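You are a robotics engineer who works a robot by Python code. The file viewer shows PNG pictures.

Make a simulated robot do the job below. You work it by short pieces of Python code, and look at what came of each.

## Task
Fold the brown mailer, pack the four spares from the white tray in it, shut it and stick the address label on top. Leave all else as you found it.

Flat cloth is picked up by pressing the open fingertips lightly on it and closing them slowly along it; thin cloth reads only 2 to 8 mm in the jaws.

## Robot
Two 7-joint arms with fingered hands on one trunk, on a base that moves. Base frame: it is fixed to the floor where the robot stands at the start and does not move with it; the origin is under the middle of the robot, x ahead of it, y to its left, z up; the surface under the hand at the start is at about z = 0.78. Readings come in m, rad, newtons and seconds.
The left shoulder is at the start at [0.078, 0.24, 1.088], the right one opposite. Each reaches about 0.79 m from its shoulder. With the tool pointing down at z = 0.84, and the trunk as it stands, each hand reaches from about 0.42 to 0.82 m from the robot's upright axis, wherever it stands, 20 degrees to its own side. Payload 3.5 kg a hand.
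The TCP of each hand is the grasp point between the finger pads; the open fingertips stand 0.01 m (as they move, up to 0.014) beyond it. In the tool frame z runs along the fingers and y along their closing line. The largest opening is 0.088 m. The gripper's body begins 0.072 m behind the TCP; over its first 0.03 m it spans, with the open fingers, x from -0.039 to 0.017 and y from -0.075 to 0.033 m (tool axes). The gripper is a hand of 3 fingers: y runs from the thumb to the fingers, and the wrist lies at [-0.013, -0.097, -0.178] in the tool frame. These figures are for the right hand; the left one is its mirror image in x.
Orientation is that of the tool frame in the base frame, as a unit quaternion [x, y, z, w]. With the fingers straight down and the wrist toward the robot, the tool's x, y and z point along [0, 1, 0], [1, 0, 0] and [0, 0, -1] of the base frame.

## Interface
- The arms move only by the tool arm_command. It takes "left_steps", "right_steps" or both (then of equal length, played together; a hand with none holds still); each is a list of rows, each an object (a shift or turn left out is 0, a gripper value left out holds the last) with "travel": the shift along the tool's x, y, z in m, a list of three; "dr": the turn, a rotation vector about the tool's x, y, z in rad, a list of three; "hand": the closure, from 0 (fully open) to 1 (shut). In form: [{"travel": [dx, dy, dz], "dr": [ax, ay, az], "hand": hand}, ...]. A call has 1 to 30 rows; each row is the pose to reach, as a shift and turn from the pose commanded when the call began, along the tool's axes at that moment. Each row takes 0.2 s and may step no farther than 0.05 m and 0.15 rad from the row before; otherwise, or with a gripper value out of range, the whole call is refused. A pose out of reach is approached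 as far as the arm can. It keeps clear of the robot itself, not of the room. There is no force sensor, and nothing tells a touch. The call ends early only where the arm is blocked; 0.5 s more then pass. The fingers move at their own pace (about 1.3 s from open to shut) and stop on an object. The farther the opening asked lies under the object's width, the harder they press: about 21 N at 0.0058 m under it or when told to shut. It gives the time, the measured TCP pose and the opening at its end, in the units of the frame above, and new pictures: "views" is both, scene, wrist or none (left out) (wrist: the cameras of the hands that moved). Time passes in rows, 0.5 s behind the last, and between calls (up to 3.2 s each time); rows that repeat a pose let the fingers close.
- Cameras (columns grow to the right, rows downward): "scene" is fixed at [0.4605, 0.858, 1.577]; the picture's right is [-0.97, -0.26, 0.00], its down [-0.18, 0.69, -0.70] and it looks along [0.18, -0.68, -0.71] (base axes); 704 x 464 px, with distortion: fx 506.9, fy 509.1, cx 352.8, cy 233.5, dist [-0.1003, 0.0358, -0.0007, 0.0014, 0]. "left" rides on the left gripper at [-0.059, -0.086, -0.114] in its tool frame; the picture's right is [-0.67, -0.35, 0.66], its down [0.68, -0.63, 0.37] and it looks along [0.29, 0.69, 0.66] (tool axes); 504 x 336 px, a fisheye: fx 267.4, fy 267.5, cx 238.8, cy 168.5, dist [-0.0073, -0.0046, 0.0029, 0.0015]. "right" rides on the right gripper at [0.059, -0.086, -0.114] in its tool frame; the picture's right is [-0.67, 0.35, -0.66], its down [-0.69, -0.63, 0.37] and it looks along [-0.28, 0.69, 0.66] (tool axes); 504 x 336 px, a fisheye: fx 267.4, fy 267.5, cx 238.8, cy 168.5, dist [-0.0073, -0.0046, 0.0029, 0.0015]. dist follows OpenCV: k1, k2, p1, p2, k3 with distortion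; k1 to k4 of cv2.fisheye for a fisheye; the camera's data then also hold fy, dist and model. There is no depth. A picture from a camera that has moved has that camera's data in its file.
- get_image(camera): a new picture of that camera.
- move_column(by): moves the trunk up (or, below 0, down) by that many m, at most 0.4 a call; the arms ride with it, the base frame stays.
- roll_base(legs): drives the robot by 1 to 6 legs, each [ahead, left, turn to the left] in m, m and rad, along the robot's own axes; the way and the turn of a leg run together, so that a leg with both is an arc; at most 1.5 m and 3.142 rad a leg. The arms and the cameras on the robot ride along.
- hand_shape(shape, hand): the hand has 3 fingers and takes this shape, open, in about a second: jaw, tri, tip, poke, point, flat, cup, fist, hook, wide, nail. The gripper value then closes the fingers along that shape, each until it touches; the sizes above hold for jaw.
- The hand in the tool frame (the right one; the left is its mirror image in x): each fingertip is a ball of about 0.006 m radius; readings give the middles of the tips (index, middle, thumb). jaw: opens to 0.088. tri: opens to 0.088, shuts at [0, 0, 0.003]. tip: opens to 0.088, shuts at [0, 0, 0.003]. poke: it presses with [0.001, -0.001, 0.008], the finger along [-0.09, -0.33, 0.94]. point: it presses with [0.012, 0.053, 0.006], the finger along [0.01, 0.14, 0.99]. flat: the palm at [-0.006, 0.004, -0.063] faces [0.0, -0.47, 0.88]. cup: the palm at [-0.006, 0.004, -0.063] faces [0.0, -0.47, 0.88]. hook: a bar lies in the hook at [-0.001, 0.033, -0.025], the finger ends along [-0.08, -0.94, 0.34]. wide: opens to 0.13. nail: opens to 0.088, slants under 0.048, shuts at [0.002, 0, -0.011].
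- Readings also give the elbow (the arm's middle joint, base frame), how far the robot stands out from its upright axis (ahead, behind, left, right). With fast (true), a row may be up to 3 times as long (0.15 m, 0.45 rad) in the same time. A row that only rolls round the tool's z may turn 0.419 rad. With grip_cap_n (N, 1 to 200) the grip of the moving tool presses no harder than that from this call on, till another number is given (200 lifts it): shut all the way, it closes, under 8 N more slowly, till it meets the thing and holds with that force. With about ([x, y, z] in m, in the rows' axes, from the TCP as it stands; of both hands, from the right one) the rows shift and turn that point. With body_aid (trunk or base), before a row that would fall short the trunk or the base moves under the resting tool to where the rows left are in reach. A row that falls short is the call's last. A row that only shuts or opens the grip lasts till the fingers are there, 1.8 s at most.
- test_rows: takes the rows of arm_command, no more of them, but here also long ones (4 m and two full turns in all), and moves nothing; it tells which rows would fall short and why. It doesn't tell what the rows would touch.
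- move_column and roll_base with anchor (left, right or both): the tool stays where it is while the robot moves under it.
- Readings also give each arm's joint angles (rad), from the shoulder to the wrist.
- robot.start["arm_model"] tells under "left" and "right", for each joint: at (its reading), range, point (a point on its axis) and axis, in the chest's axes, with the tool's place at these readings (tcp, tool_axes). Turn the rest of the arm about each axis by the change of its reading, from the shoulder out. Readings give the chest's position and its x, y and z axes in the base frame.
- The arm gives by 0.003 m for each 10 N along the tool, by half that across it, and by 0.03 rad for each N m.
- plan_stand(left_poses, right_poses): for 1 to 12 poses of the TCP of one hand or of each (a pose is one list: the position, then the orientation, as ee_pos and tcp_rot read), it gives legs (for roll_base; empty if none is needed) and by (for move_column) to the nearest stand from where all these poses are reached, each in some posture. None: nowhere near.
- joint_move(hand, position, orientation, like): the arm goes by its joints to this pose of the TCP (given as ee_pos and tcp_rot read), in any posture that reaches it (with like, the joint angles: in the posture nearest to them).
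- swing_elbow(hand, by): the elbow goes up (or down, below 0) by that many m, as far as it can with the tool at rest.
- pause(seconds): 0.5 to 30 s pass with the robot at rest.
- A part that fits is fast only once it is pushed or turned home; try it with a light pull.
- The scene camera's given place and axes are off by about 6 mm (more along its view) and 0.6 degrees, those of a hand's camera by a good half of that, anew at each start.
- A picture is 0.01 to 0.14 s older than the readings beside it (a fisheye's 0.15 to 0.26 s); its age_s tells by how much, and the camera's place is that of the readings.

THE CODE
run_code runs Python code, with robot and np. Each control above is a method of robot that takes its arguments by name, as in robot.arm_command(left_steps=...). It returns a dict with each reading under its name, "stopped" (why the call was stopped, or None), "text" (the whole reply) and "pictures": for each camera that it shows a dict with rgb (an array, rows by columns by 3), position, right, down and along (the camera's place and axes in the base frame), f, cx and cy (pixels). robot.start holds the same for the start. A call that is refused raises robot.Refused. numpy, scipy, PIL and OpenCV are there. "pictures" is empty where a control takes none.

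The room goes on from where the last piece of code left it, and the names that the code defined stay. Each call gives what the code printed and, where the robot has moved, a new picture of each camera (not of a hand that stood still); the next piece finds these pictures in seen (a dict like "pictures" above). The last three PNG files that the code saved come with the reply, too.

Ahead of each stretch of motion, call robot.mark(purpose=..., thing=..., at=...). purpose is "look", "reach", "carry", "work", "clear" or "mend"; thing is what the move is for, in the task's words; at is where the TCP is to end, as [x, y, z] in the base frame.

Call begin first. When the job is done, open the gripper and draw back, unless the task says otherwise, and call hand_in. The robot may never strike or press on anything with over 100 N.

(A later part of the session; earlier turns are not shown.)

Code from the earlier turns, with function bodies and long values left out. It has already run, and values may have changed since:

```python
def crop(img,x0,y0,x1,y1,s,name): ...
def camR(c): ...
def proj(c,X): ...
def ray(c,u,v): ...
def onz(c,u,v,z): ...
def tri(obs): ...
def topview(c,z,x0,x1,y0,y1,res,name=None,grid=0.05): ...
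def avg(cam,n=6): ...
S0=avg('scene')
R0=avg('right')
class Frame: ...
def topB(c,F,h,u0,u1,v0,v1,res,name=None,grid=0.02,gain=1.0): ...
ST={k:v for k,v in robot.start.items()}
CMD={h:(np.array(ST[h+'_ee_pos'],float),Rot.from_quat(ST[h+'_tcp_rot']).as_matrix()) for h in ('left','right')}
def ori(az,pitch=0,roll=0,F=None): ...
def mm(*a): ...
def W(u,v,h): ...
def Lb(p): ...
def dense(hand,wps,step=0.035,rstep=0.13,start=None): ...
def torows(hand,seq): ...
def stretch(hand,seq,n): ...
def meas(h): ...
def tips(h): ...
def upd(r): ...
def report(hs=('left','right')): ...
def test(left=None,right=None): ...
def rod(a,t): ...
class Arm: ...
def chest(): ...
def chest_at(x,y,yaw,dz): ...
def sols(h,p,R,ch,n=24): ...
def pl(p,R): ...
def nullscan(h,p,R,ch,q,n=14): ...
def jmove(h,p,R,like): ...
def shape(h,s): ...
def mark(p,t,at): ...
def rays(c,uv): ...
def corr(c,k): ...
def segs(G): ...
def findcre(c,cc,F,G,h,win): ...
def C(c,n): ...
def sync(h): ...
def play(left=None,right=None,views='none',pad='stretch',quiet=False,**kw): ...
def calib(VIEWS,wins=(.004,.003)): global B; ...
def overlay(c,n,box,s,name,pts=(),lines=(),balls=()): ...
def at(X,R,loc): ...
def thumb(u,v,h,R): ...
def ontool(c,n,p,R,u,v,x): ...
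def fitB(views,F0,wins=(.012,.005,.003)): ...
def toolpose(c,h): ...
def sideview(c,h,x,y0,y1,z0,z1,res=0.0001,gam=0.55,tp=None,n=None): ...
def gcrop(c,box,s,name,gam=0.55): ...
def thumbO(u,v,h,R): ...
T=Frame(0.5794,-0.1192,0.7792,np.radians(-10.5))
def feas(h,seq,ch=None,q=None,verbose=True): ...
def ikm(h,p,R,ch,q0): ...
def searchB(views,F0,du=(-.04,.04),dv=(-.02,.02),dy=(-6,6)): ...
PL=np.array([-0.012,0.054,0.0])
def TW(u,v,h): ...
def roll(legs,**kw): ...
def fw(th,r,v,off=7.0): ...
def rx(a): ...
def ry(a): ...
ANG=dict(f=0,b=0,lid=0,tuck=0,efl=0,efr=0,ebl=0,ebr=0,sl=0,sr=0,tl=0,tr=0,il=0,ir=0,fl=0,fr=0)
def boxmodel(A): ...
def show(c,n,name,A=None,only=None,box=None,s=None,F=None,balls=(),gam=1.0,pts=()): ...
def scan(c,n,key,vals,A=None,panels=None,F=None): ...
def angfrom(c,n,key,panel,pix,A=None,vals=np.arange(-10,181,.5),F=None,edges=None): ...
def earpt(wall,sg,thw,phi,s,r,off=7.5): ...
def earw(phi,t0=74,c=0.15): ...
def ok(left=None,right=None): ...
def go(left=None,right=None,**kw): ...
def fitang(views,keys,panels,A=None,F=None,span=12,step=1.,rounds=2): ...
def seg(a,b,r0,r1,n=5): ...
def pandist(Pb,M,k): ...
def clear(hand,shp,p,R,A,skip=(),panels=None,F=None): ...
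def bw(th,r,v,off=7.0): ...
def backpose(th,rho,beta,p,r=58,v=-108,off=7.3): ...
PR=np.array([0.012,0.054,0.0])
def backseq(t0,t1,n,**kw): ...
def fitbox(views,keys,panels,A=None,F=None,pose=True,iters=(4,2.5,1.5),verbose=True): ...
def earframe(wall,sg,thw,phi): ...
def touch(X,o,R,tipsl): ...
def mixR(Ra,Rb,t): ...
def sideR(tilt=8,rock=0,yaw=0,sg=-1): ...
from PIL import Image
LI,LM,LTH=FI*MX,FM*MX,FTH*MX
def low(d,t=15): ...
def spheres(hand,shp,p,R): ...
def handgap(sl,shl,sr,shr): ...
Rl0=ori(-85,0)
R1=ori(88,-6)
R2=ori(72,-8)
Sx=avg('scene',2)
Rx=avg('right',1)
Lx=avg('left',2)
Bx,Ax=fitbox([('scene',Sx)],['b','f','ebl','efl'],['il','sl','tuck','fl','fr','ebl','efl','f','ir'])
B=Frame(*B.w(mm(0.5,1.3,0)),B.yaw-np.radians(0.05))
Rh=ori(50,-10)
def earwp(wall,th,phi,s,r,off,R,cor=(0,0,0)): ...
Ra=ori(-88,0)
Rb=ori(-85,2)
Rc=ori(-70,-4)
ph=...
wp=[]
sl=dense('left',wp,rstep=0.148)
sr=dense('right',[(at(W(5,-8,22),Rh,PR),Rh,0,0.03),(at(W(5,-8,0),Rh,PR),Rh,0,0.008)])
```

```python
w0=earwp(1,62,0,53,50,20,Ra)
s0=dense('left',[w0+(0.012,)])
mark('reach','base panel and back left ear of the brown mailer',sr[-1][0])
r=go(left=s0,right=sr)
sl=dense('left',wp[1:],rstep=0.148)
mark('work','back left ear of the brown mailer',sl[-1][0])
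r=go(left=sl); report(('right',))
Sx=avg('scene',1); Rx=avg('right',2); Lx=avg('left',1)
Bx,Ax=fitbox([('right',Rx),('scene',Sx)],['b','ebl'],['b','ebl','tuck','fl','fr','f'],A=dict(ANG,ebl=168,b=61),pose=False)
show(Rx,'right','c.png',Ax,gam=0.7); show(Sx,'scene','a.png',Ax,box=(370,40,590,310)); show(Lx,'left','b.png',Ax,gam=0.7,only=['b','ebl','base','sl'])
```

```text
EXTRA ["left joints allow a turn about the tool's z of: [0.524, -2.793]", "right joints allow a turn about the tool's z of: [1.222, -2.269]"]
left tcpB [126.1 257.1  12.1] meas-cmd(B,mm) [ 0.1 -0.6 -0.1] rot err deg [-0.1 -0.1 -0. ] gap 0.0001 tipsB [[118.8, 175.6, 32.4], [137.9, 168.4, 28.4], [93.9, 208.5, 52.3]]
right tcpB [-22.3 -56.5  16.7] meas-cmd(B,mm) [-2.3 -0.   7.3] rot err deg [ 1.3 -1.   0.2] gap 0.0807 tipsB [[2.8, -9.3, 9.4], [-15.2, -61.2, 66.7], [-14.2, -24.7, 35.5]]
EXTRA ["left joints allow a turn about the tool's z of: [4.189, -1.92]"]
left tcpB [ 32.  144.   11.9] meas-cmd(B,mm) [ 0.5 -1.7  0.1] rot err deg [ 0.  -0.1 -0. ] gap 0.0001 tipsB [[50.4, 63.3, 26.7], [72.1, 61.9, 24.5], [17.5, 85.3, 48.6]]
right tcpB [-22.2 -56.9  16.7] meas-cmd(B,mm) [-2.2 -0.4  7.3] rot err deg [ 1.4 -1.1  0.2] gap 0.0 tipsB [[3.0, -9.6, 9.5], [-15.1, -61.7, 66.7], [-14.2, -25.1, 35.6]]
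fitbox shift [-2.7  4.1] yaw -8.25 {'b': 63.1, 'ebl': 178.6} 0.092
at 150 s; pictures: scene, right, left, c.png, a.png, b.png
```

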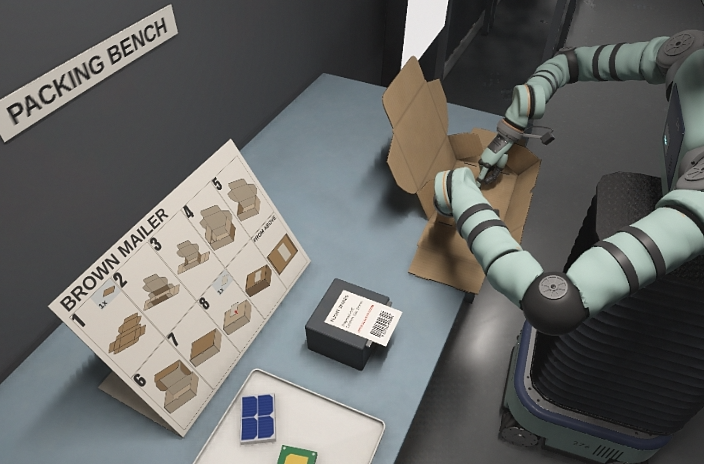

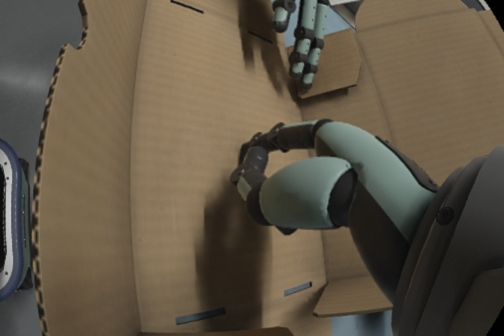

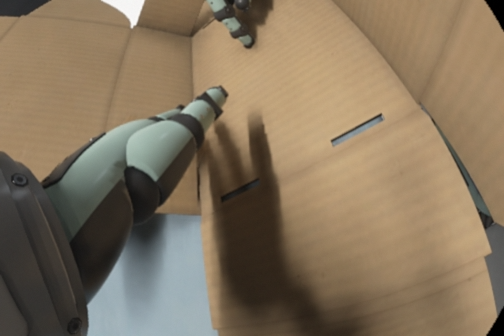

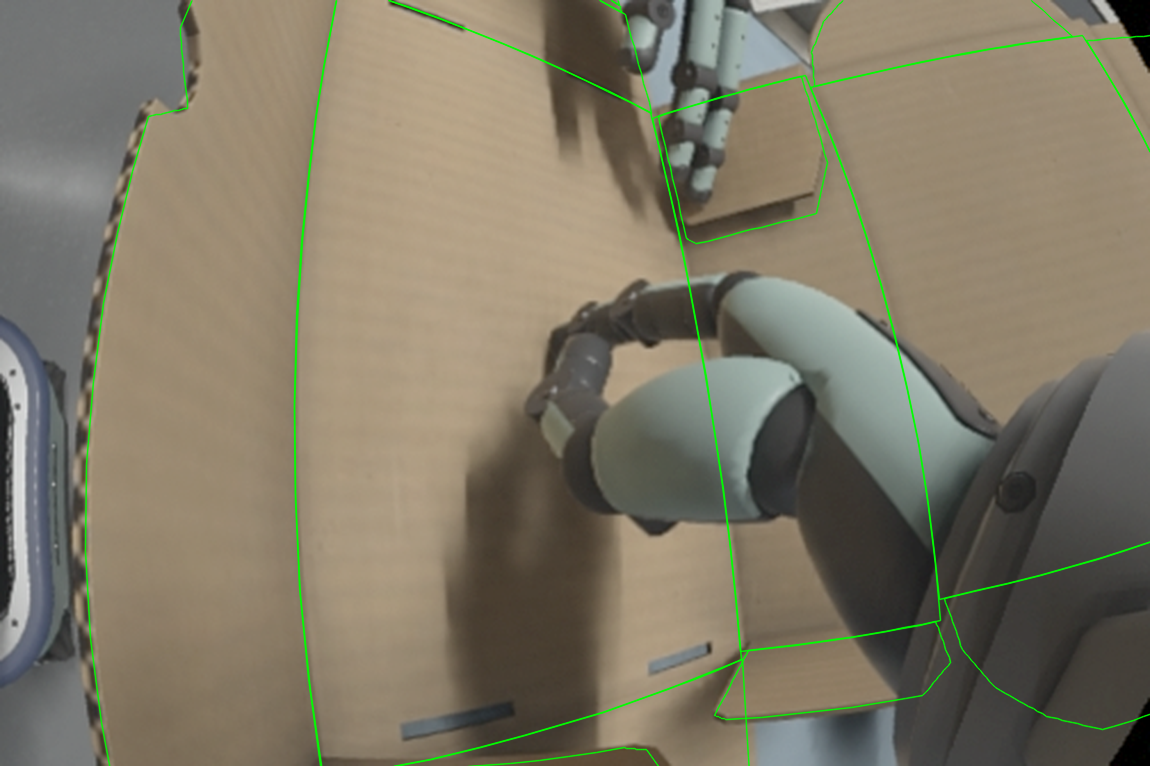

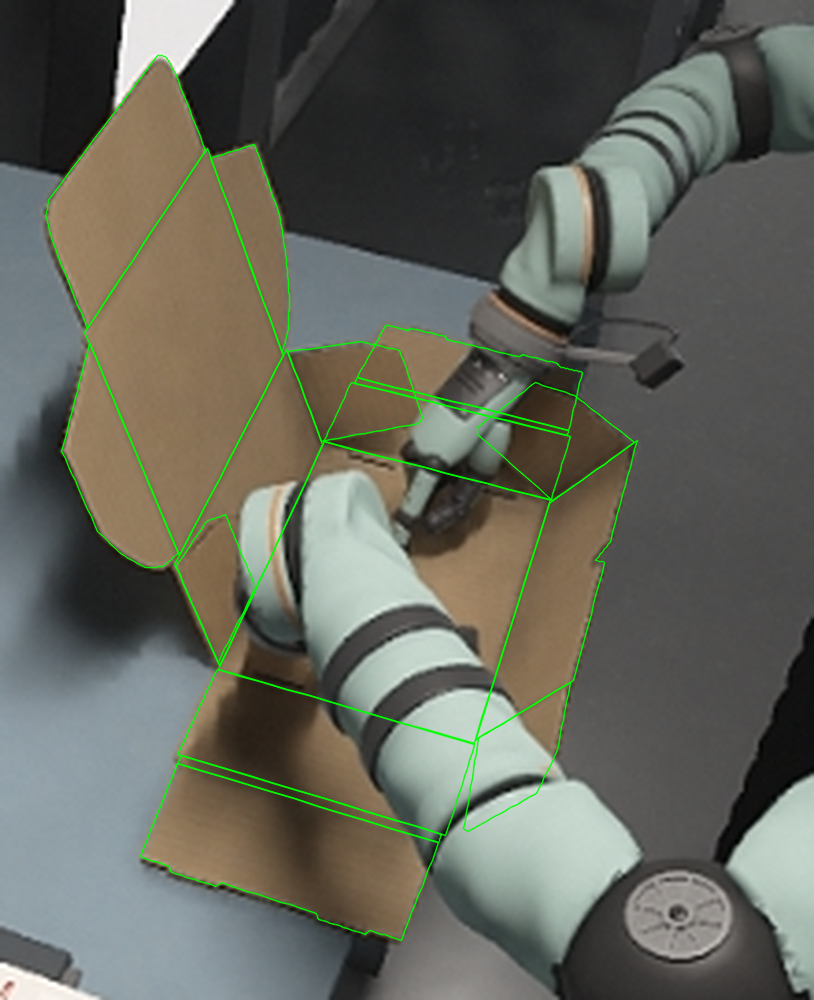

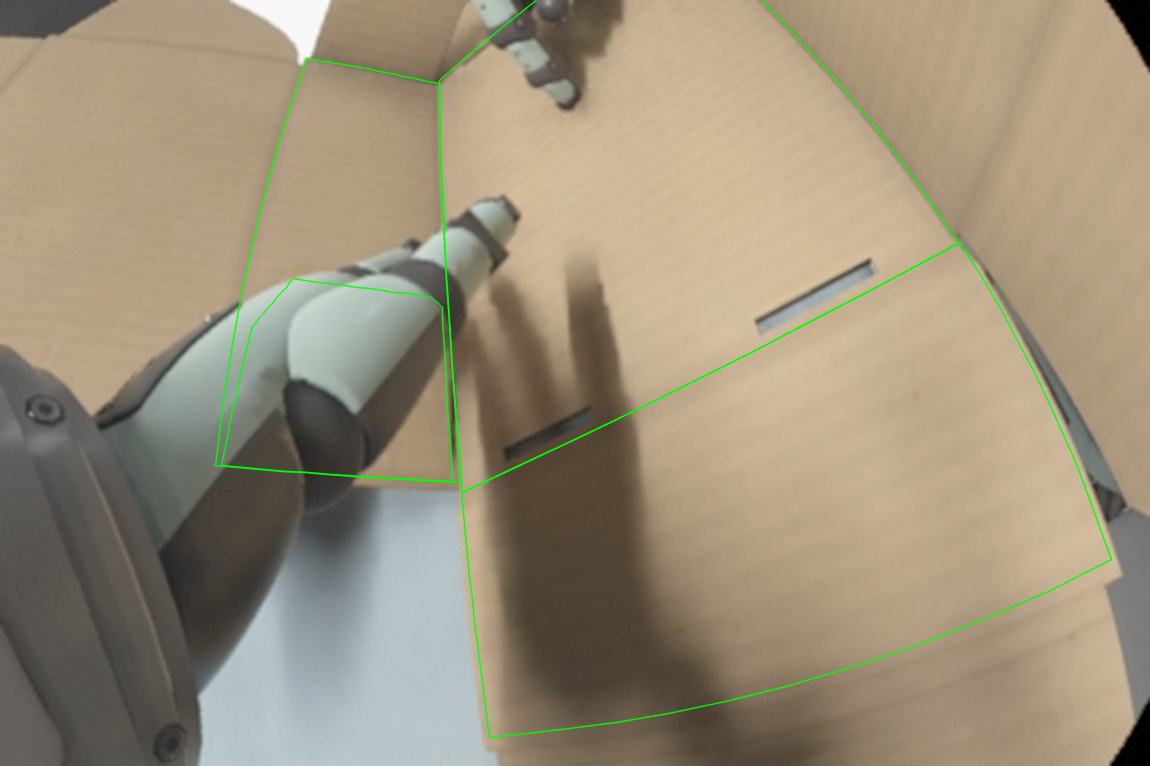

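```python
B=Frame(*B.w(mm(0,1.2,0)),B.yaw); ANG.update(b=63,ebl=88)
wpA=[]
for phi,r_,off in[(152,16,7.3),(134,19,7.3),(116,22,7.3),(98,26,7.3),(80,30,10)]:
    R=mixR(Rc,ori(-85,-4),(170-phi)/90); wpA.append(earwp(1,63,phi,59,r_,off,R))
Rf0=ori(-88,-4); Rf1=ori(-95,-4); Rf2=ori(-115,-6)
wpA+=[(at(W(-50,208,42),Rf0,LM),Rf0,0,0.045),(at(W(-126,207,38),Rf0,LM),Rf0,0,0.045)]
ph=[(-7,45,21),(4,45,7.3),(20,45,7.3),(36,45,7.3),(52,44,7.3),(68,41,7.3),(84,37,7.3),(98,33,7.3),(112,30,7.3),(126,26,7.3),(139,21,7.3),(150,17,7.3),(159,14,7.3),(166,12,7.3),(171,11,7.3)]
wpB=[]
for phi,r_,off in ph:
    R=mixR(Rf0,Rf1,phi/72) if phi<72 else mixR(Rf1,Rf2,(phi-72)/90); th=57+4*np.clip(phi,0,80)/80-4*max(0,phi-130)/41
    wpB.append(earwp(-1,th,phi,53 if phi<130 else 55,r_,off,R))
    print(phi,round(th),low(clear('left','flat',wpB[-1][0],R,dict(ANG,f=th,efl=phi))),Lb(wpB[-1][0]+R@LM))
sa=dense('left',wpA+[wpB[0]+(0.02,)],rstep=0.148); q=feas('left',sa); print(len(sa),ok(left=sa)); print([low(clear('left','flat',p,R,ANG),10) for p,R,g in sa[4:]])
sb=dense('left',wpB[1:],rstep=0.148,start=sa[-1][:2]); feas('left',sb,q=q); print(len(sb),ok(left=sa+sb)); print(handgap(sb,'flat',[CMD['right']+(0,)]*len(sb),'point'))
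```

```text
-7 57 {'middle': (3, 'efl')} [-122.1  165.2   18.2]
4 57 {'index': (11, 'efl'), 'middle': (-5, 'efl')} [-102.9  169.8   30.8]
20 58 {'middle': (0, 'efl')} [-90.2 170.8  39. ]
36 59 {'middle': (0, 'efl')} [-77.  167.6  47. ]
52 60 {'middle': (0, 'efl')} [-64.  160.1  53.2]
68 60 {'middle': (0, 'efl')} [-52.  148.4  56.2]
84 61 {'index': (13, 'efl'), 'middle': (0, 'efl')} [-43.  133.5  56.2]
98 61 {'index': (10, 'efl'), 'middle': (0, 'efl')} [-38.8 118.8  54.1]
112 61 {'index': (7, 'efl'), 'middle': (0, 'efl')} [-38.5 103.7  51. ]
126 61 {'index': (4, 'efl'), 'middle': (0, 'efl')} [-41.2  89.4  45.1]
139 60 {'index': (1, 'efl'), 'middle': (0, 'efl')} [-45.3  76.2  38. ]
150 59 {'index': (0, 'efl'), 'middle': (1, 'efl')} [-50.8  68.7  31.2]
159 58 {'index': (0, 'efl'), 'middle': (4, 'efl')} [-55.3  63.9  25.6]
166 57 {'index': (0, 'efl'), 'middle': (5, 'efl'), 'thumb': (12, 'efl')} [-59.   61.   21.3]
171 57 {'index': (0, 'efl'), 'middle': (7, 'efl'), 'thumb': (9, 'efl')} [-61.8  59.3  18.5]
  err 0.0 mm margin (np.float64(0.31), np.int64(4)) q [ 0.28  1.34 -0.37  2.2   2.02 -1.3  -0.57] elbow [0.14 0.46 1.01]
13 True
[{'middle': (9, 'ebl')}, {}, {}, {}, {}, {}, {'middle': (5, 'efl')}, {'middle': (3, 'efl')}, {'middle': (3, 'efl')}]
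  err 0.0 mm margin (np.float64(0.37), np.int64(4)) q [ 1.02  0.94 -0.89  1.79  2.17 -1.61 -0.67] elbow [0.3  0.35 0.98]
14 True
[195, 189, 180, 167, 152, 135, 120, 106, 94, 85, 82, 81, 81, 82]
at 150 s; pictures: scene
```

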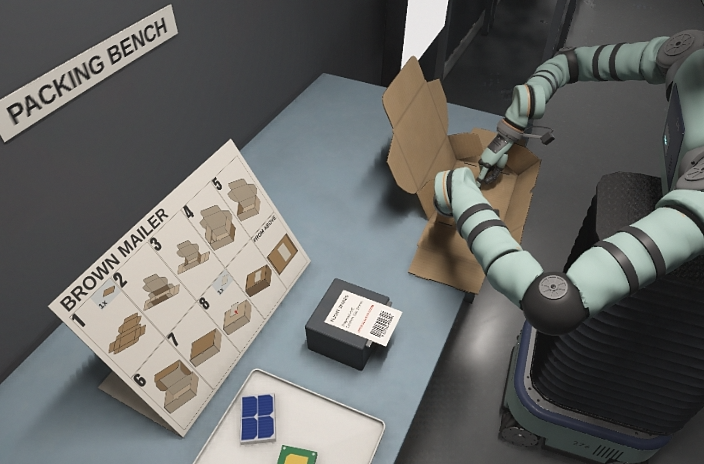

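```python
wpA[-2:]=[(at(W(-48,216,42),Rf0,LM),Rf0,0,0.045),(at(W(-130,218,34),Rf0,LM),Rf0,0,0.045)]
wpB[0]=earwp(-1,57,-7,56,47,24,Rf0)
sa=dense('left',wpA+[wpB[0]+(0.025,)],rstep=0.148); print([low(clear('left','flat',p,R,ANG),12) for p,R,g in sa[4:]])
mark('reach','front left ear of the brown mailer',sa[-1][0])
r=go(left=sa)
Rx=avg('right',1); Sx=avg('scene',1)
_,Ax=fitbox([('scene',Sx)],['b','ebl'],['b','ebl','tuck','fl','fr','f'],pose=False)
show(Sx,'scene','a.png',Ax,box=(370,40,590,310))
sb=dense('left',wpB[1:],rstep=0.148)
mark('work','front left ear of the brown mailer',sb[-1][0])
r=go(left=sb)
Rx=avg('right',1); Lx=avg('left',1); A=dict(Ax,efl=170,f=57)
show(Rx,'right','c.png',A,gam=0.7); show(Lx,'left','b.png',A,gam=0.7,only=['f','efl','base','sl'])
```

```text
[{'middle': (9, 'ebl')}, {}, {}, {}, {}, {}, {}, {'middle': (9, 'efl')}, {'middle': (7, 'efl')}]
EXTRA ["left joints allow a turn about the tool's z of: [3.491, -0.873]"]
left tcpB [-135.6  260.4    8.7] meas-cmd(B,mm) [3.3 2.7 1.7] rot err deg [ 0.1 -0.   0.1] gap 0.0001 tipsB [[-142.9, 177.9, 23.3], [-123.5, 173.4, 14.7], [-167.5, 208.9, 45.4]]
fitbox shift [-2.5  7. ] yaw -8.25 {'b': 63.1, 'ebl': 85.5} 0.078
EXTRA ["left joints allow a turn about the tool's z of: [3.491, -2.967]"]
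left tcpB [-32.2 145.9  11.5] meas-cmd(B,mm) [0.2 0.5 0.8] rot err deg [-0.3  0.3  0.1] gap 0.0805 tipsB [[-74.8, 75.7, 24.8], [-61.5, 59.2, 19.5], [-84.2, 113.6, 46.9]]
at 157 s; pictures: scene, left, a.png, c.png, b.png
```

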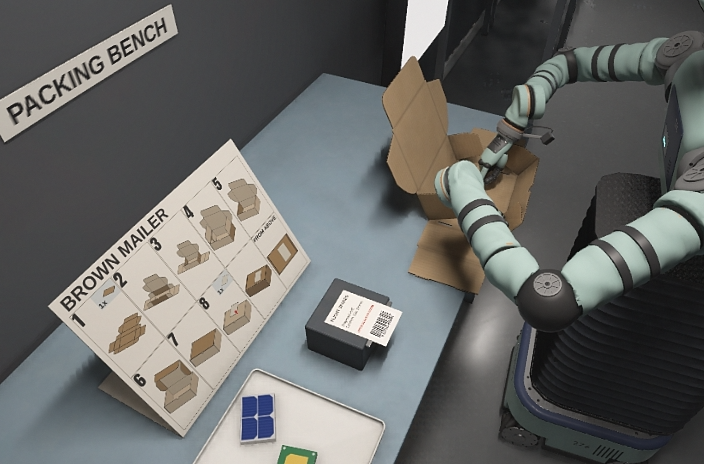

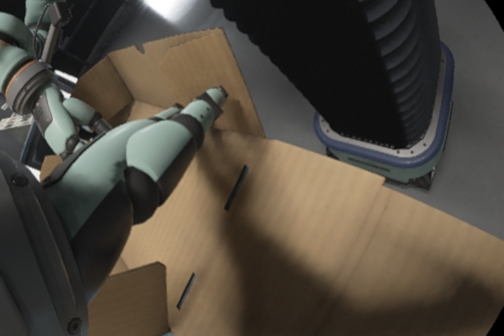

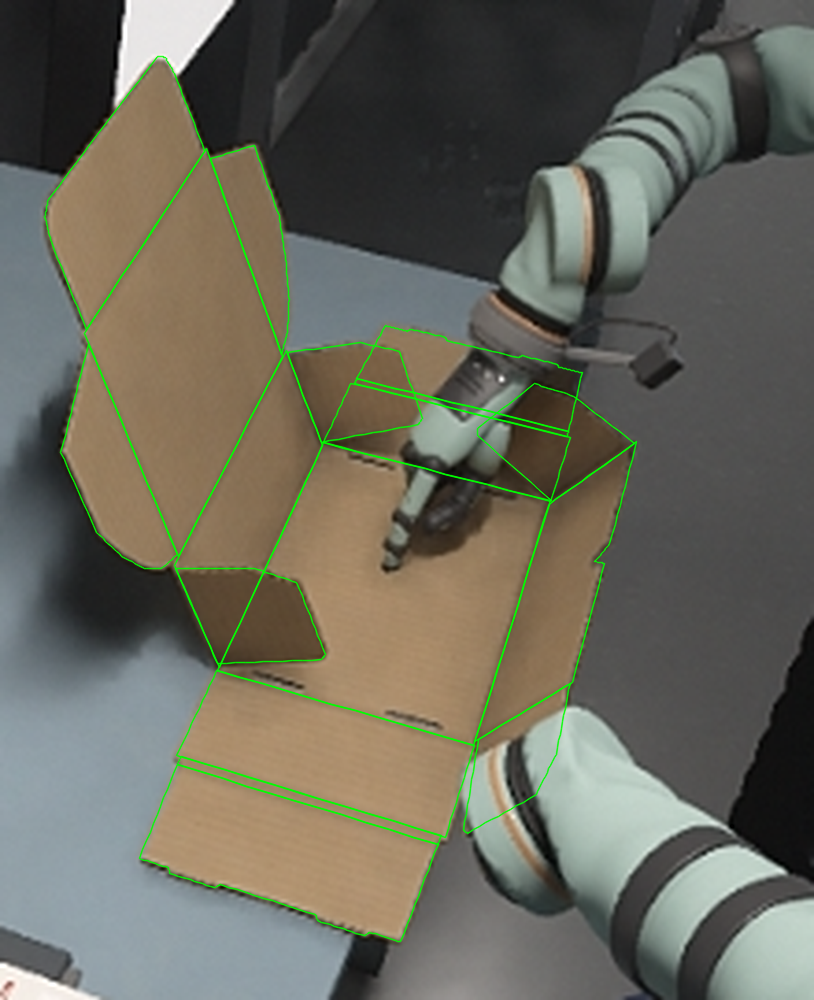

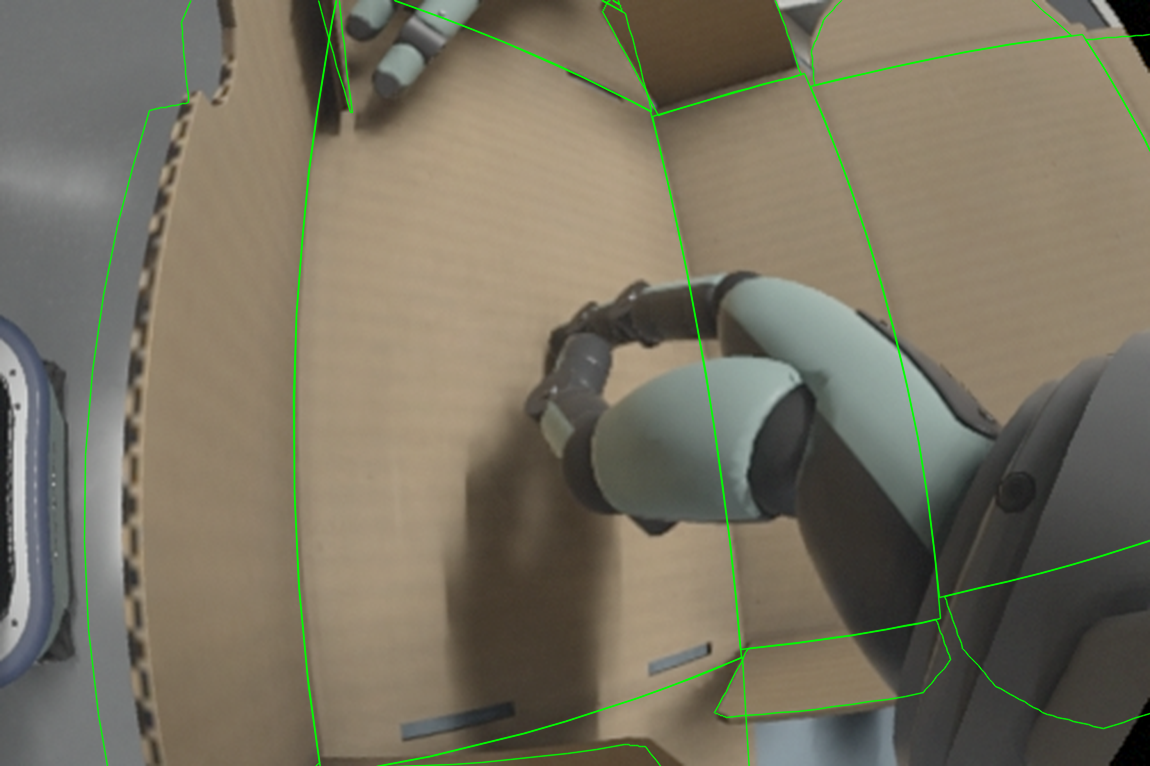

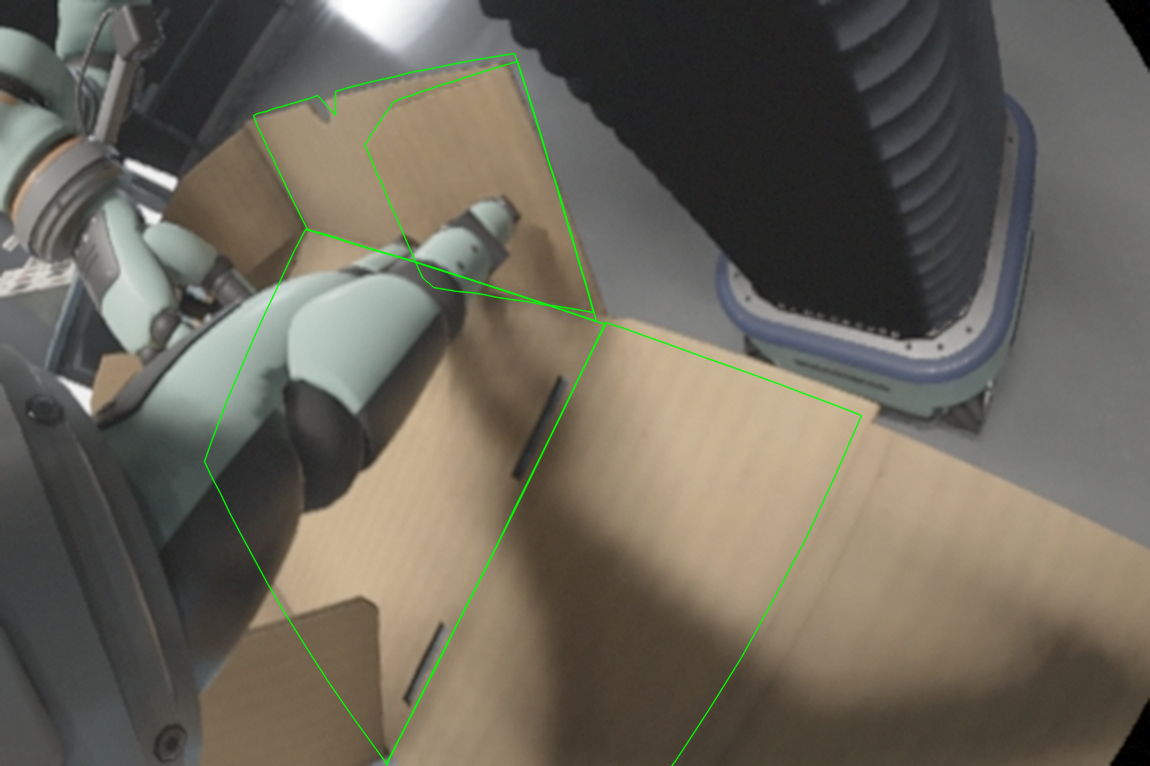

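```python
c=C(S0,'scene'); crop(S0,(420,240,520,360),'a.png') if False else None
im=S0['rgb'][230:380,410:540].astype(float); im=(255*(im/255)**0.5).astype(np.uint8); Image.fromarray(im).resize((130*7,150*7),Image.LANCZOS).save('a.png')
im=R0['rgb'].astype(float); Image.fromarray((255*(im/255)**0.55).astype(np.uint8)).resize((1008,672),Image.LANCZOS).save('b.png')
ANG.update(b=63,ebl=85.5,f=63,efl=88)
def sw(al,r,u,off=7.3,sg=1):
    a=np.radians(al); return W(u,sg*(123.5+r*np.cos(a)+off*np.sin(a)),1+r*np.sin(a)-off*np.cos(a))
def swn(al,sg=1):
    a=np.radians(al); return B.R@np.array([0,sg*np.sin(a),-np.cos(a)])
K=[(0,-62,-35,15,20),(8,-62,-35,15,13),(18,-62,-38,15,12),(30,-60,-44,15,11),(42,-50,-52,15,9),(54,-40,-62,13,7.5),(66,-32,-70,10,7.3),(78,-27,-77,6,7.3),(88,-25,-80,3,7.3),(97,-25,-82,0,7.3)]
wpS=[]
for al,u,az,pt,off in K:
    R=ori(az,pt); X=sw(al,60,u,off); n=swn(al); p=X-R@LM; p=p-min(0,(R@(LI-LM))@n)*n; wpS.append((p,R,0))
    print(al,low(clear('left','flat',p,R,dict(ANG,sl=al))),Lb(p+R@LM),Lb(p+R@LI),ikm('left',p,R,chest(),ST['left_joint angles']))
```

```text
0 {'index': (13, 'sl'), 'middle': (8, 'sl')} [-62.  183.5 -20. ] [-81.1 172.9 -19. ] 0.19(4)
8 {'index': (6, 'sl'), 'middle': (5, 'sl')} [-62.  185.1  -5.9] [-81.1 174.4  -5. ] 0.15(4)
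18 {'index': (5, 'sl'), 'middle': (8, 'sl')} [-62.  185.5   4.4] [-81.7 175.8   5.4] 0.15(4)
30 {'index': (4, 'sl'), 'middle': (8, 'sl')} [-60.  183.3  17.5] [-80.6 175.7  18.5] 0.18(4)
42 {'index': (2, 'sl'), 'middle': (5, 'sl')} [-50.  176.6  31.7] [-71.4 172.1  32.6] 0.25(4)
54 {'index': (0, 'sl'), 'middle': (2, 'sl')} [-40.  166.   44.3] [-61.9 165.2  45.6] 0.35(4)
66 {'index': (1, 'sl'), 'middle': (0, 'sl')} [-32.  154.6  52.8] [-53.7 156.7  54.6] 0.42(4)
78 {'index': (4, 'sl'), 'middle': (0, 'sl')} [-27.  143.1  58.2] [-48.3 147.8  60.6] 0.48(4)
88 {'index': (6, 'sl'), 'middle': (0, 'sl')} [-25.  132.9  60.7] [-46.  138.5  63.6] 0.49(4)
97 {'index': (0, 'efl'), 'middle': (-5, 'efl')} [-25.  123.4  61.4] [-45.8 129.6  64.8] 0.49(4)
at 157 s; pictures: a.png, b.png
```

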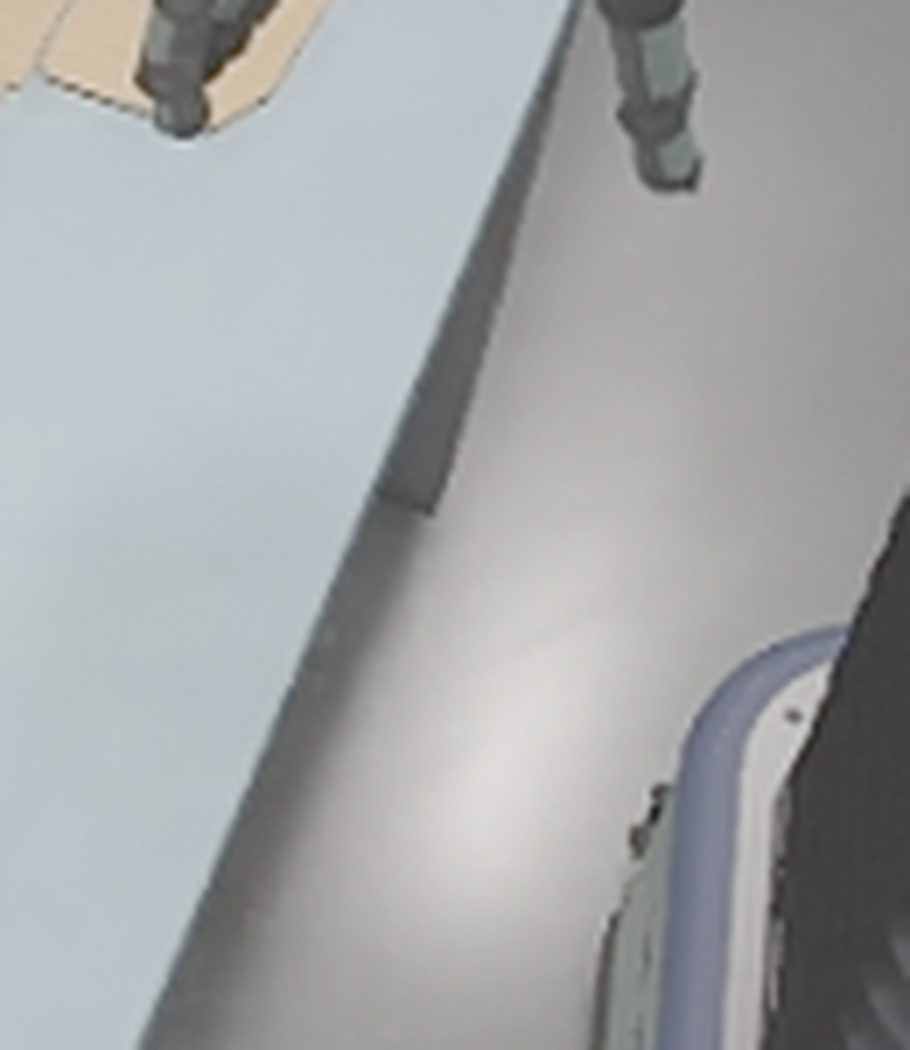

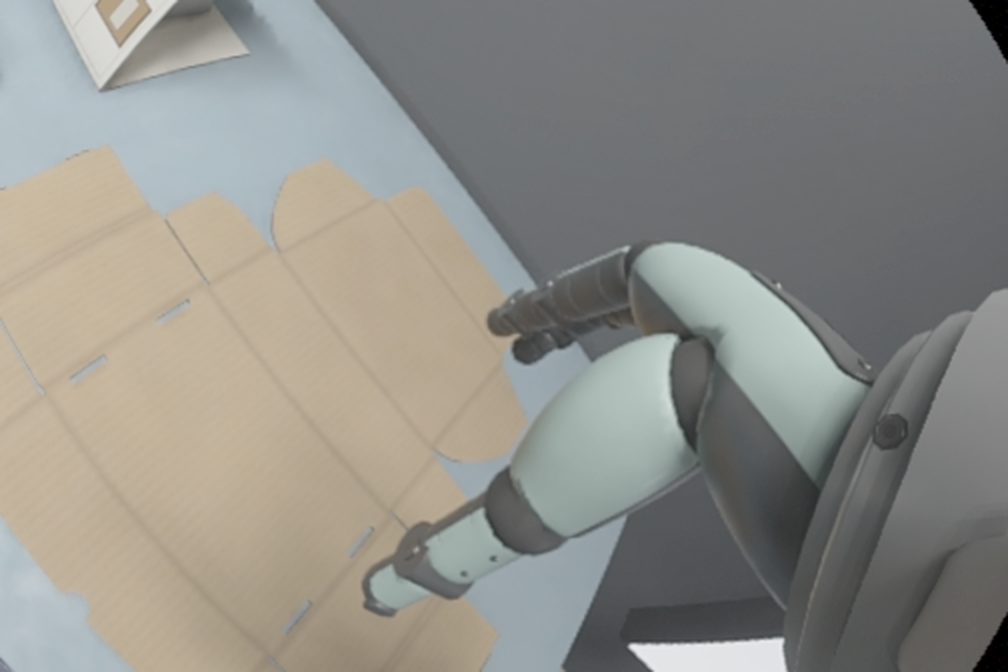

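```python
wp=[]
for phi,r_,off in[(154,14,7.3),(136,18,7.3),(118,22,7.3),(100,26,7.3),(82,30,11)]:
    R=mixR(Rf2,ori(-88,0),(171-phi)/89); wp.append(earwp(-1,62,phi,54,r_,off,R))
Rs0=ori(-50,14); Rm=ori(-68,7)
wp+=[(at(W(-72,178,36),Rm,LM),Rm,0,0.04),(at(W(-98,205,16),Rs0,LM),Rs0,0,0.035),(at(W(-94,205,-17),Rs0,LM),Rs0,0,0.02)]
s=dense('left',wp,rstep=0.148); feas('left',s); print(len(s),[low(clear('left','flat',p,R,ANG),10) for p,R,g in s[4:]])
mark('reach','left side wall of the brown mailer',at(W(-66,185,-17),Rs0,LM))
r=go(left=s)
Sx=avg('scene',2); Lx=avg('left',2)
Bx,Ax=fitbox([('scene',Sx)],['b','ebl','f','efl'],['b','ebl','tuck','fl','fr','f','efl','efr','ir','il'])
show(Sx,'scene','a.png',Ax,F=Bx,box=(370,40,590,310)); show(Lx,'left','b.png',Ax,F=Bx,gam=0.7)
topB(C(Lx,'left'),Bx,0.001,-140,20,110,300,0.2,'c.png') if False else None
```

```text
err 0.0 mm margin (np.float64(0.21), np.int64(4)) q [-0.27  1.24 -0.22  2.22  1.59 -0.48 -0.59] elbow [0.03 0.47 0.99]
13 [{}, {}, {}, {}, {}, {}, {}, {}, {}]
EXTRA ["left joints allow a turn about the tool's z of: [0.0, 0.0]"]
left tcpB [-154.5  262.   -56.5] meas-cmd(B,mm) [-0.1  0.2 -1.1] rot err deg [-0.1 -0.  -0.1] gap 0.0001 tipsB [[-115.2, 199.7, -17.9], [-94.9, 205.1, -18.6], [-157.0, 212.6, -5.9]]
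fitbox shift [-0.1  1.8] yaw -8.27 {'b': 63.2, 'ebl': 87.4, 'f': 60.6, 'efl': 88.4} 0.078
at 160 s; pictures: scene, left, a.png, b.png
```

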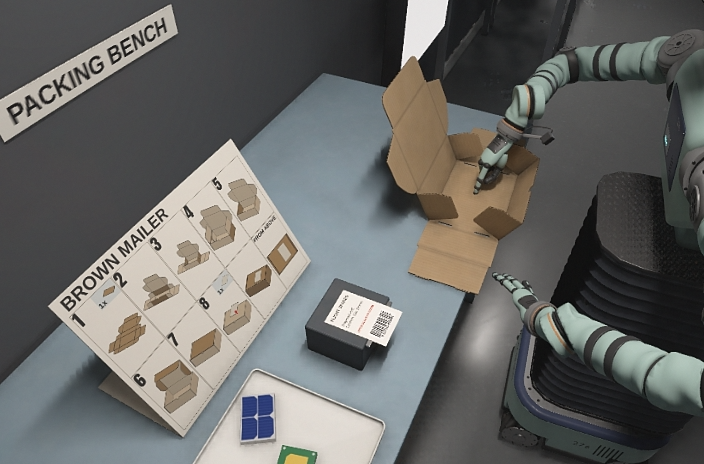

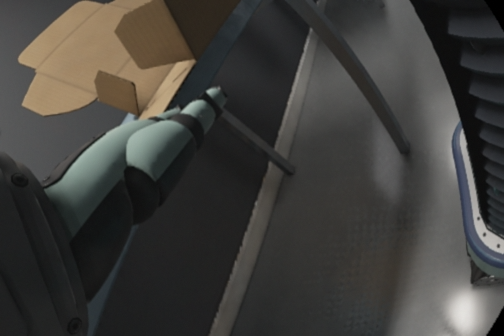

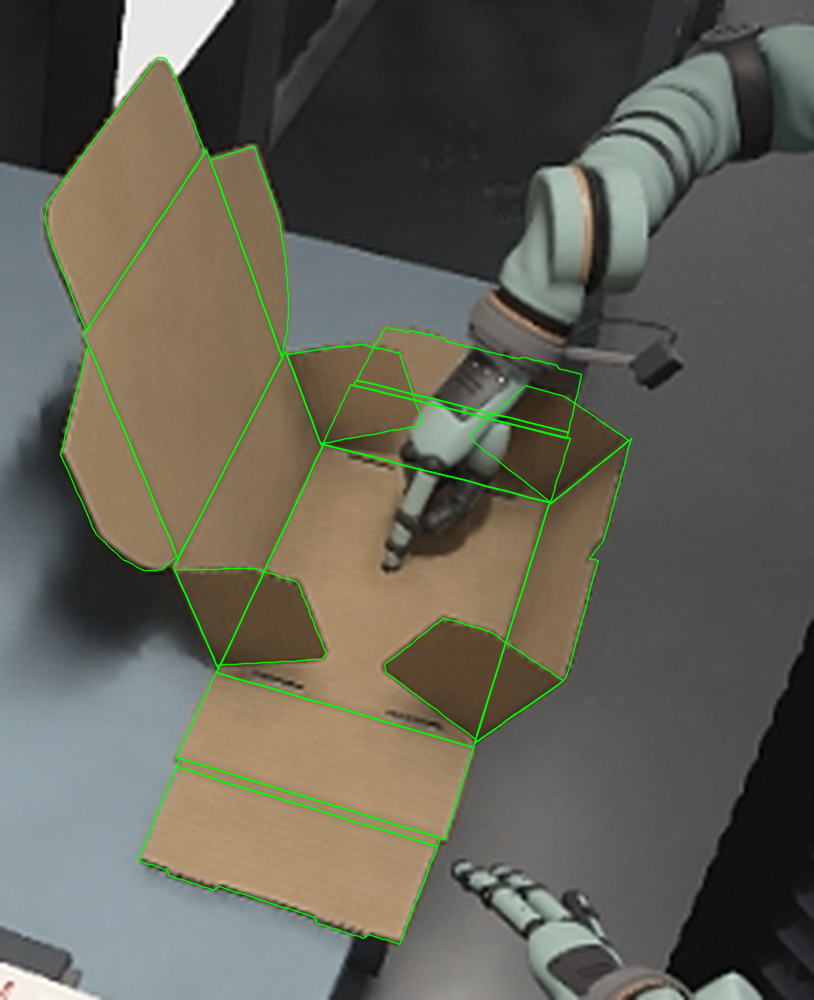

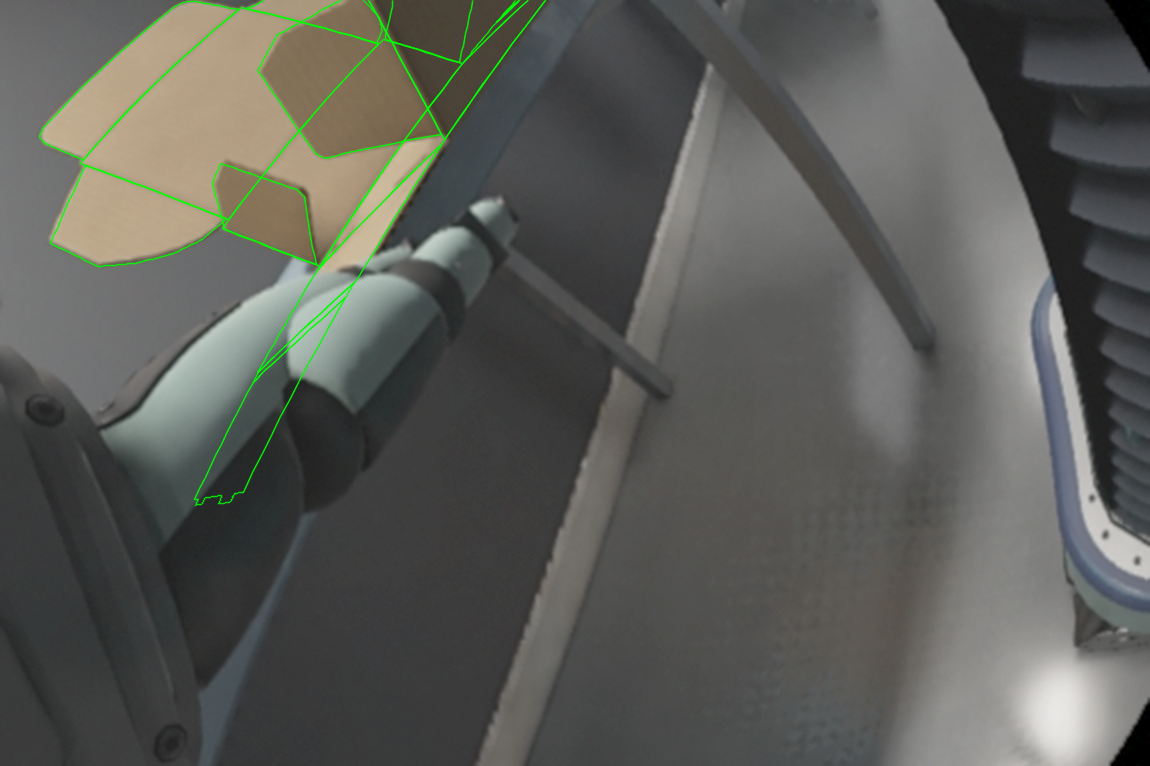

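```python
B=Frame(*B.w(mm(0,0.8,0)),B.yaw); ANG.update(b=63,ebl=87,f=61,efl=88)
K=[(0,-66,-50,14,17),(9,-66,-50,14,11),(20,-66,-52,14,10),(31,-62,-55,14,9),(42,-53,-60,14,8),(54,-43,-66,13,7.3),(66,-34,-72,10,7.3),(78,-27,-78,6,7.3),(88,-25,-81,3,7.3),(97,-25,-83,0,7.3)]
wpS=[]
for al,u,az,pt,off in K:
    R=ori(az,pt); X=sw(al,60,u,off); n=swn(al); p=X-R@LM; p=p-min(0,(R@(LI-LM))@n)*n; wpS.append((p,R,0))
    print(al,low(clear('left','flat',p,R,dict(ANG,sl=al))),Lb(p+R@LM),Lb(p+R@LI))
s=dense('left',[wpS[0]+(0.02,)]+wpS[1:6],rstep=0.148); feas('left',s)
mark('work','left side wall of the brown mailer',wpS[-1][0])
r=go(left=s)
Sx=avg('scene',1); Lx=avg('left',1); A=dict(ANG,sl=54)
show(Sx,'scene','a.png',A,box=(370,40,590,310)); show(Lx,'left','b.png',A,gam=0.7)
```

```text
0 {'index': (11, 'sl'), 'middle': (5, 'sl')} [-66.  183.5 -17.1] [-87.2 178.2 -16. ]
9 {'index': (6, 'sl'), 'middle': (3, 'sl')} [-66.  184.8  -2.4] [-87.2 179.4  -1.3]
20 {'index': (5, 'sl'), 'middle': (5, 'sl')} [-66.  184.2   9.7] [-87.4 179.6  10.8]
31 {'index': (3, 'sl'), 'middle': (4, 'sl')} [-62.  181.   21.8] [-83.6 177.5  23. ]
42 {'index': (1, 'sl'), 'middle': (3, 'sl')} [-53.  174.7  33.8] [-74.8 173.1  34.9]
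54 {'index': (0, 'sl'), 'middle': (0, 'sl')} [-43.  164.8  45.1] [-64.9 165.5  46.4]
66 {'index': (2, 'sl'), 'middle': (0, 'sl')} [-34.  154.6  52.8] [-55.7 157.5  54.6]
78 {'index': (4, 'sl'), 'middle': (0, 'sl')} [-27.  143.1  58.2] [-48.2 148.1  60.6]
88 {'index': (6, 'sl'), 'middle': (0, 'sl')} [-25.  132.9  60.7] [-45.9 138.9  63.6]
97 {'index': (1, 'efl'), 'middle': (-5, 'efl')} [-25.  123.4  61.4] [-45.6 130.   64.8]
  err 0.0 mm margin (np.float64(0.28), np.int64(4)) q [ 0.27  1.39 -0.48  2.11  2.04 -0.71 -0.71] elbow [0.14 0.47 1.02]
EXTRA ["left joints allow a turn about the tool's z of: [4.014, -0.175]"]
left tcpB [-85.4 237.2   6.7] meas-cmd(B,mm) [ 0.3  0.5 -1.5] rot err deg [ 0.2 -0.2 -0.3] gap 0.0001 tipsB [[-64.2, 165.9, 43.2], [-42.7, 166.4, 42.4], [-101.4, 189.4, 56.3]]
at 162 s; pictures: scene, right, left, a.png, b.png
```

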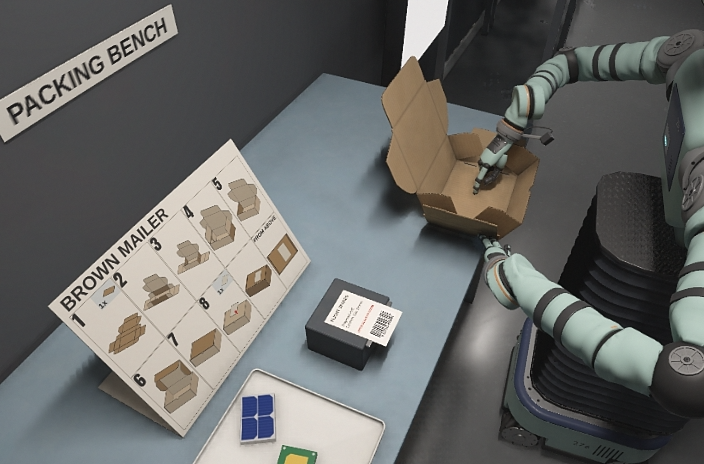

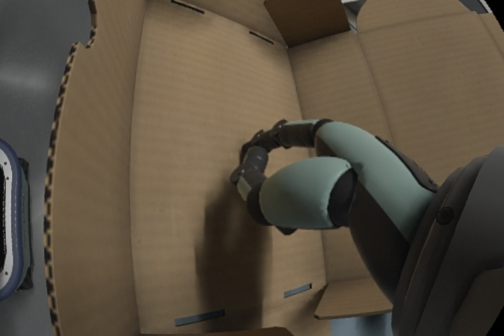

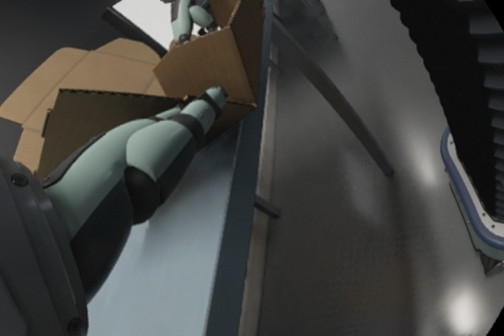

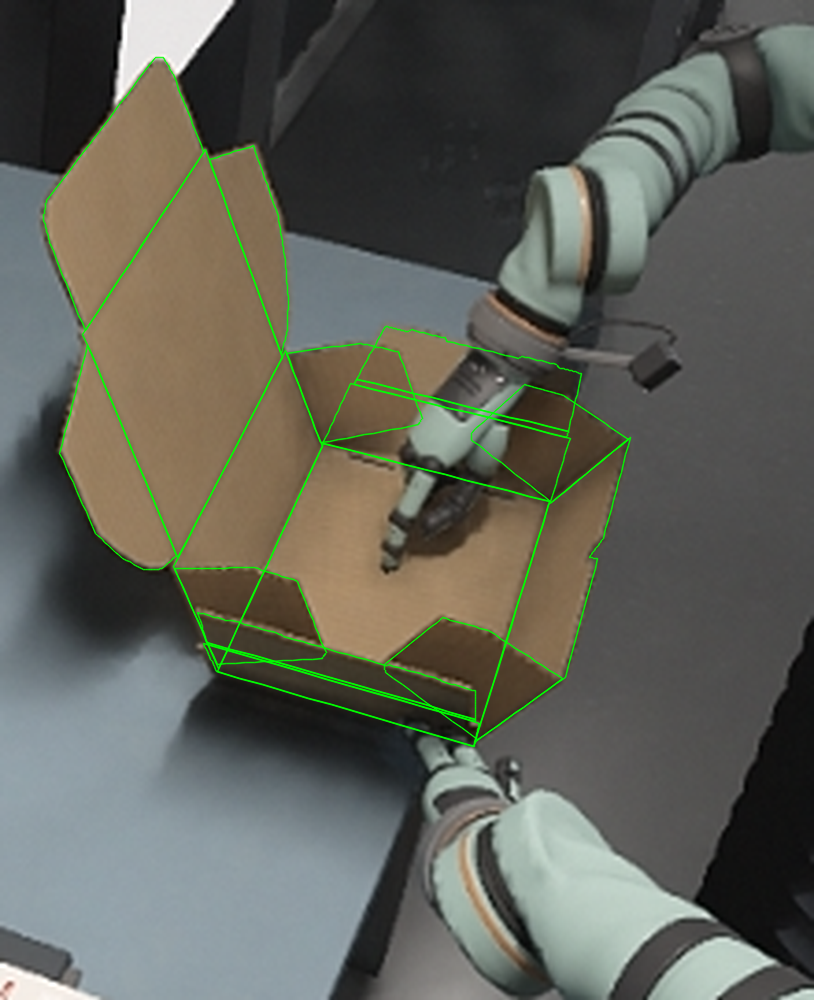

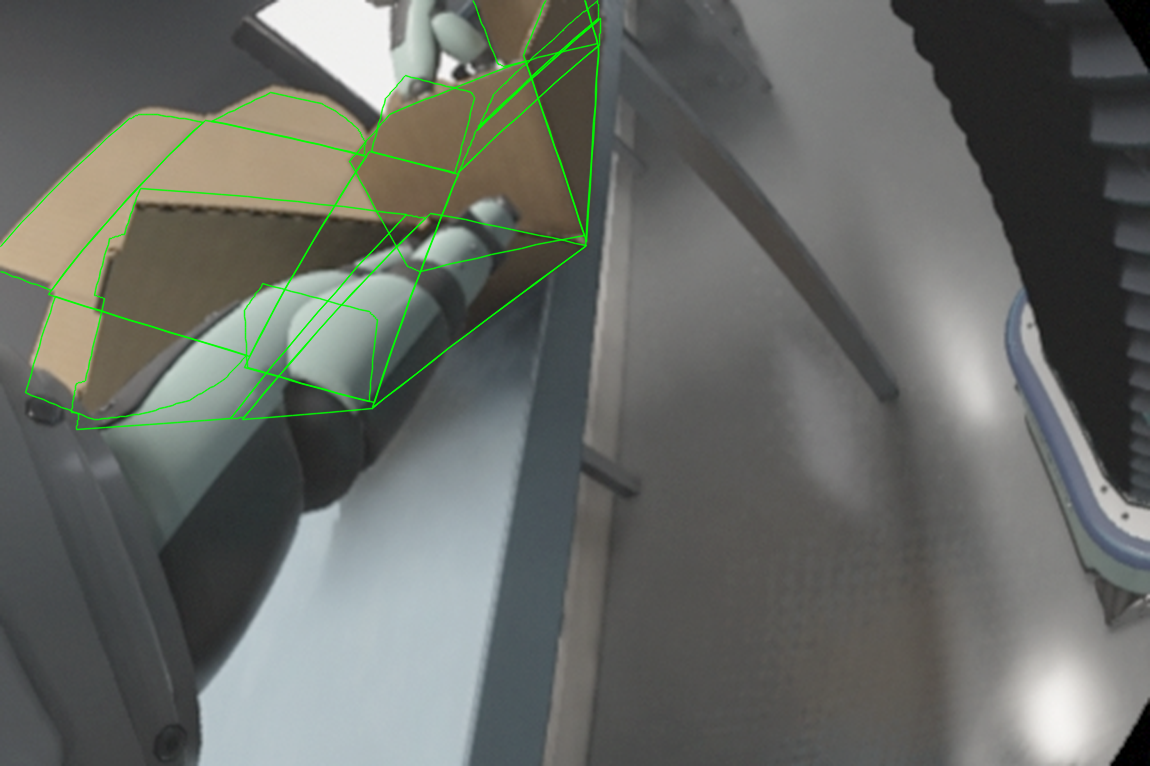

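```python
def swpose(al,u,az,pt,off,r=60):
    R=ori(az,pt); X=sw(al,r,u,off); n=swn(al); p=X-R@LM; return (p-min(0,(R@(LI-LM))@n)*n,R,0)
up=[swpose(*k) for k in [(67,-32,-73,10,6.5),(79,-22,-80,7,6),(90,-14,-85,4,5.5),(98,-10,-87,2,5.5),(104,-10,-87,1,5.5)]]
s=dense('left',up,rstep=0.148); feas('left',s)
mark('work','left side wall of the brown mailer',s[-1][0])
r=go(left=s)
Sx=avg('scene',1); Lx=avg('left',1); A=dict(ANG,sl=101,efl=105,ebl=105)
show(Sx,'scene','a.png',A,box=(370,40,590,310)); show(Lx,'left','b.png',A,gam=0.7)
Rj=ori(-90,42)
dn=[swpose(*k) for k in [(86,-10,-88,6,7),(68,-8,-89,12,7),(50,-6,-90,18,9)]]
dn+=[(at(W(-2,218,62),ori(-90,24),LM),ori(-90,24),0,0.04),(at(W(3,256,105),ori(-90,33),LM),ori(-90,33),0,0.04),(at(W(5,258,142),Rj,LM),Rj,0,0.04)]
s=dense('left',dn,rstep=0.148); feas('left',s); print([low(clear('left','flat',p,R,dict(ANG,sl=54)),14) for p,R,g in s[2:]]); print(ok(left=s))
def printergap(hand,shp,p,R):
    P,rr=spheres(hand,shp,p,R); Pt=T.l(P)*1000; o=[]
    for lo,hi in(((-112,411,0),(5,532,73)),((-145,430,70),(-28,510,75))):
        o.append((np.linalg.norm(Pt-np.clip(Pt,lo,hi),axis=1)-rr*1000).min())
    return int(min(o))
print([printergap('left','flat',p,R) for p,R,g in s])
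```

```text
err 0.0 mm margin (np.float64(0.46), np.int64(4)) q [ 0.77  1.12 -0.6   1.89  2.13 -1.41 -0.48] elbow [0.24 0.41 0.99]
EXTRA ["left joints allow a turn about the tool's z of: [3.84, -2.269]"]
left tcpB [-24.6 203.9  42.9] meas-cmd(B,mm) [-0.3  1.3  1.2] rot err deg [-0.1 -0.4 -0.5] gap 0.0804 tipsB [[-31.7, 123.2, 64.9], [-12.9, 117.5, 58.3], [-56.5, 155.7, 83.8]]
  err 15.3 mm margin (np.float64(0.0), np.int64(5)) q [ 0.57  0.77  0.12  1.2   2.86 -2.29 -0.64] elbow [0.22 0.37 0.9 ]
[{'index': (13, 'sl'), 'middle': (6, 'sl')}, {}, {}, {}, {}, {}, {}]
left left hand would fall short: row 9 (row 9: joint 5 at its end (1 is at the shoulder); short by 0.009 m and 0.035 rad; another posture of the arm reaches the last pose; with body_aid the robot looks for a place from which the rows are in reach)
False
[112, 71, 27, 17, 11, 8, 12, 15, 16]
at 164 s; pictures: scene, left, a.png, b.png
```

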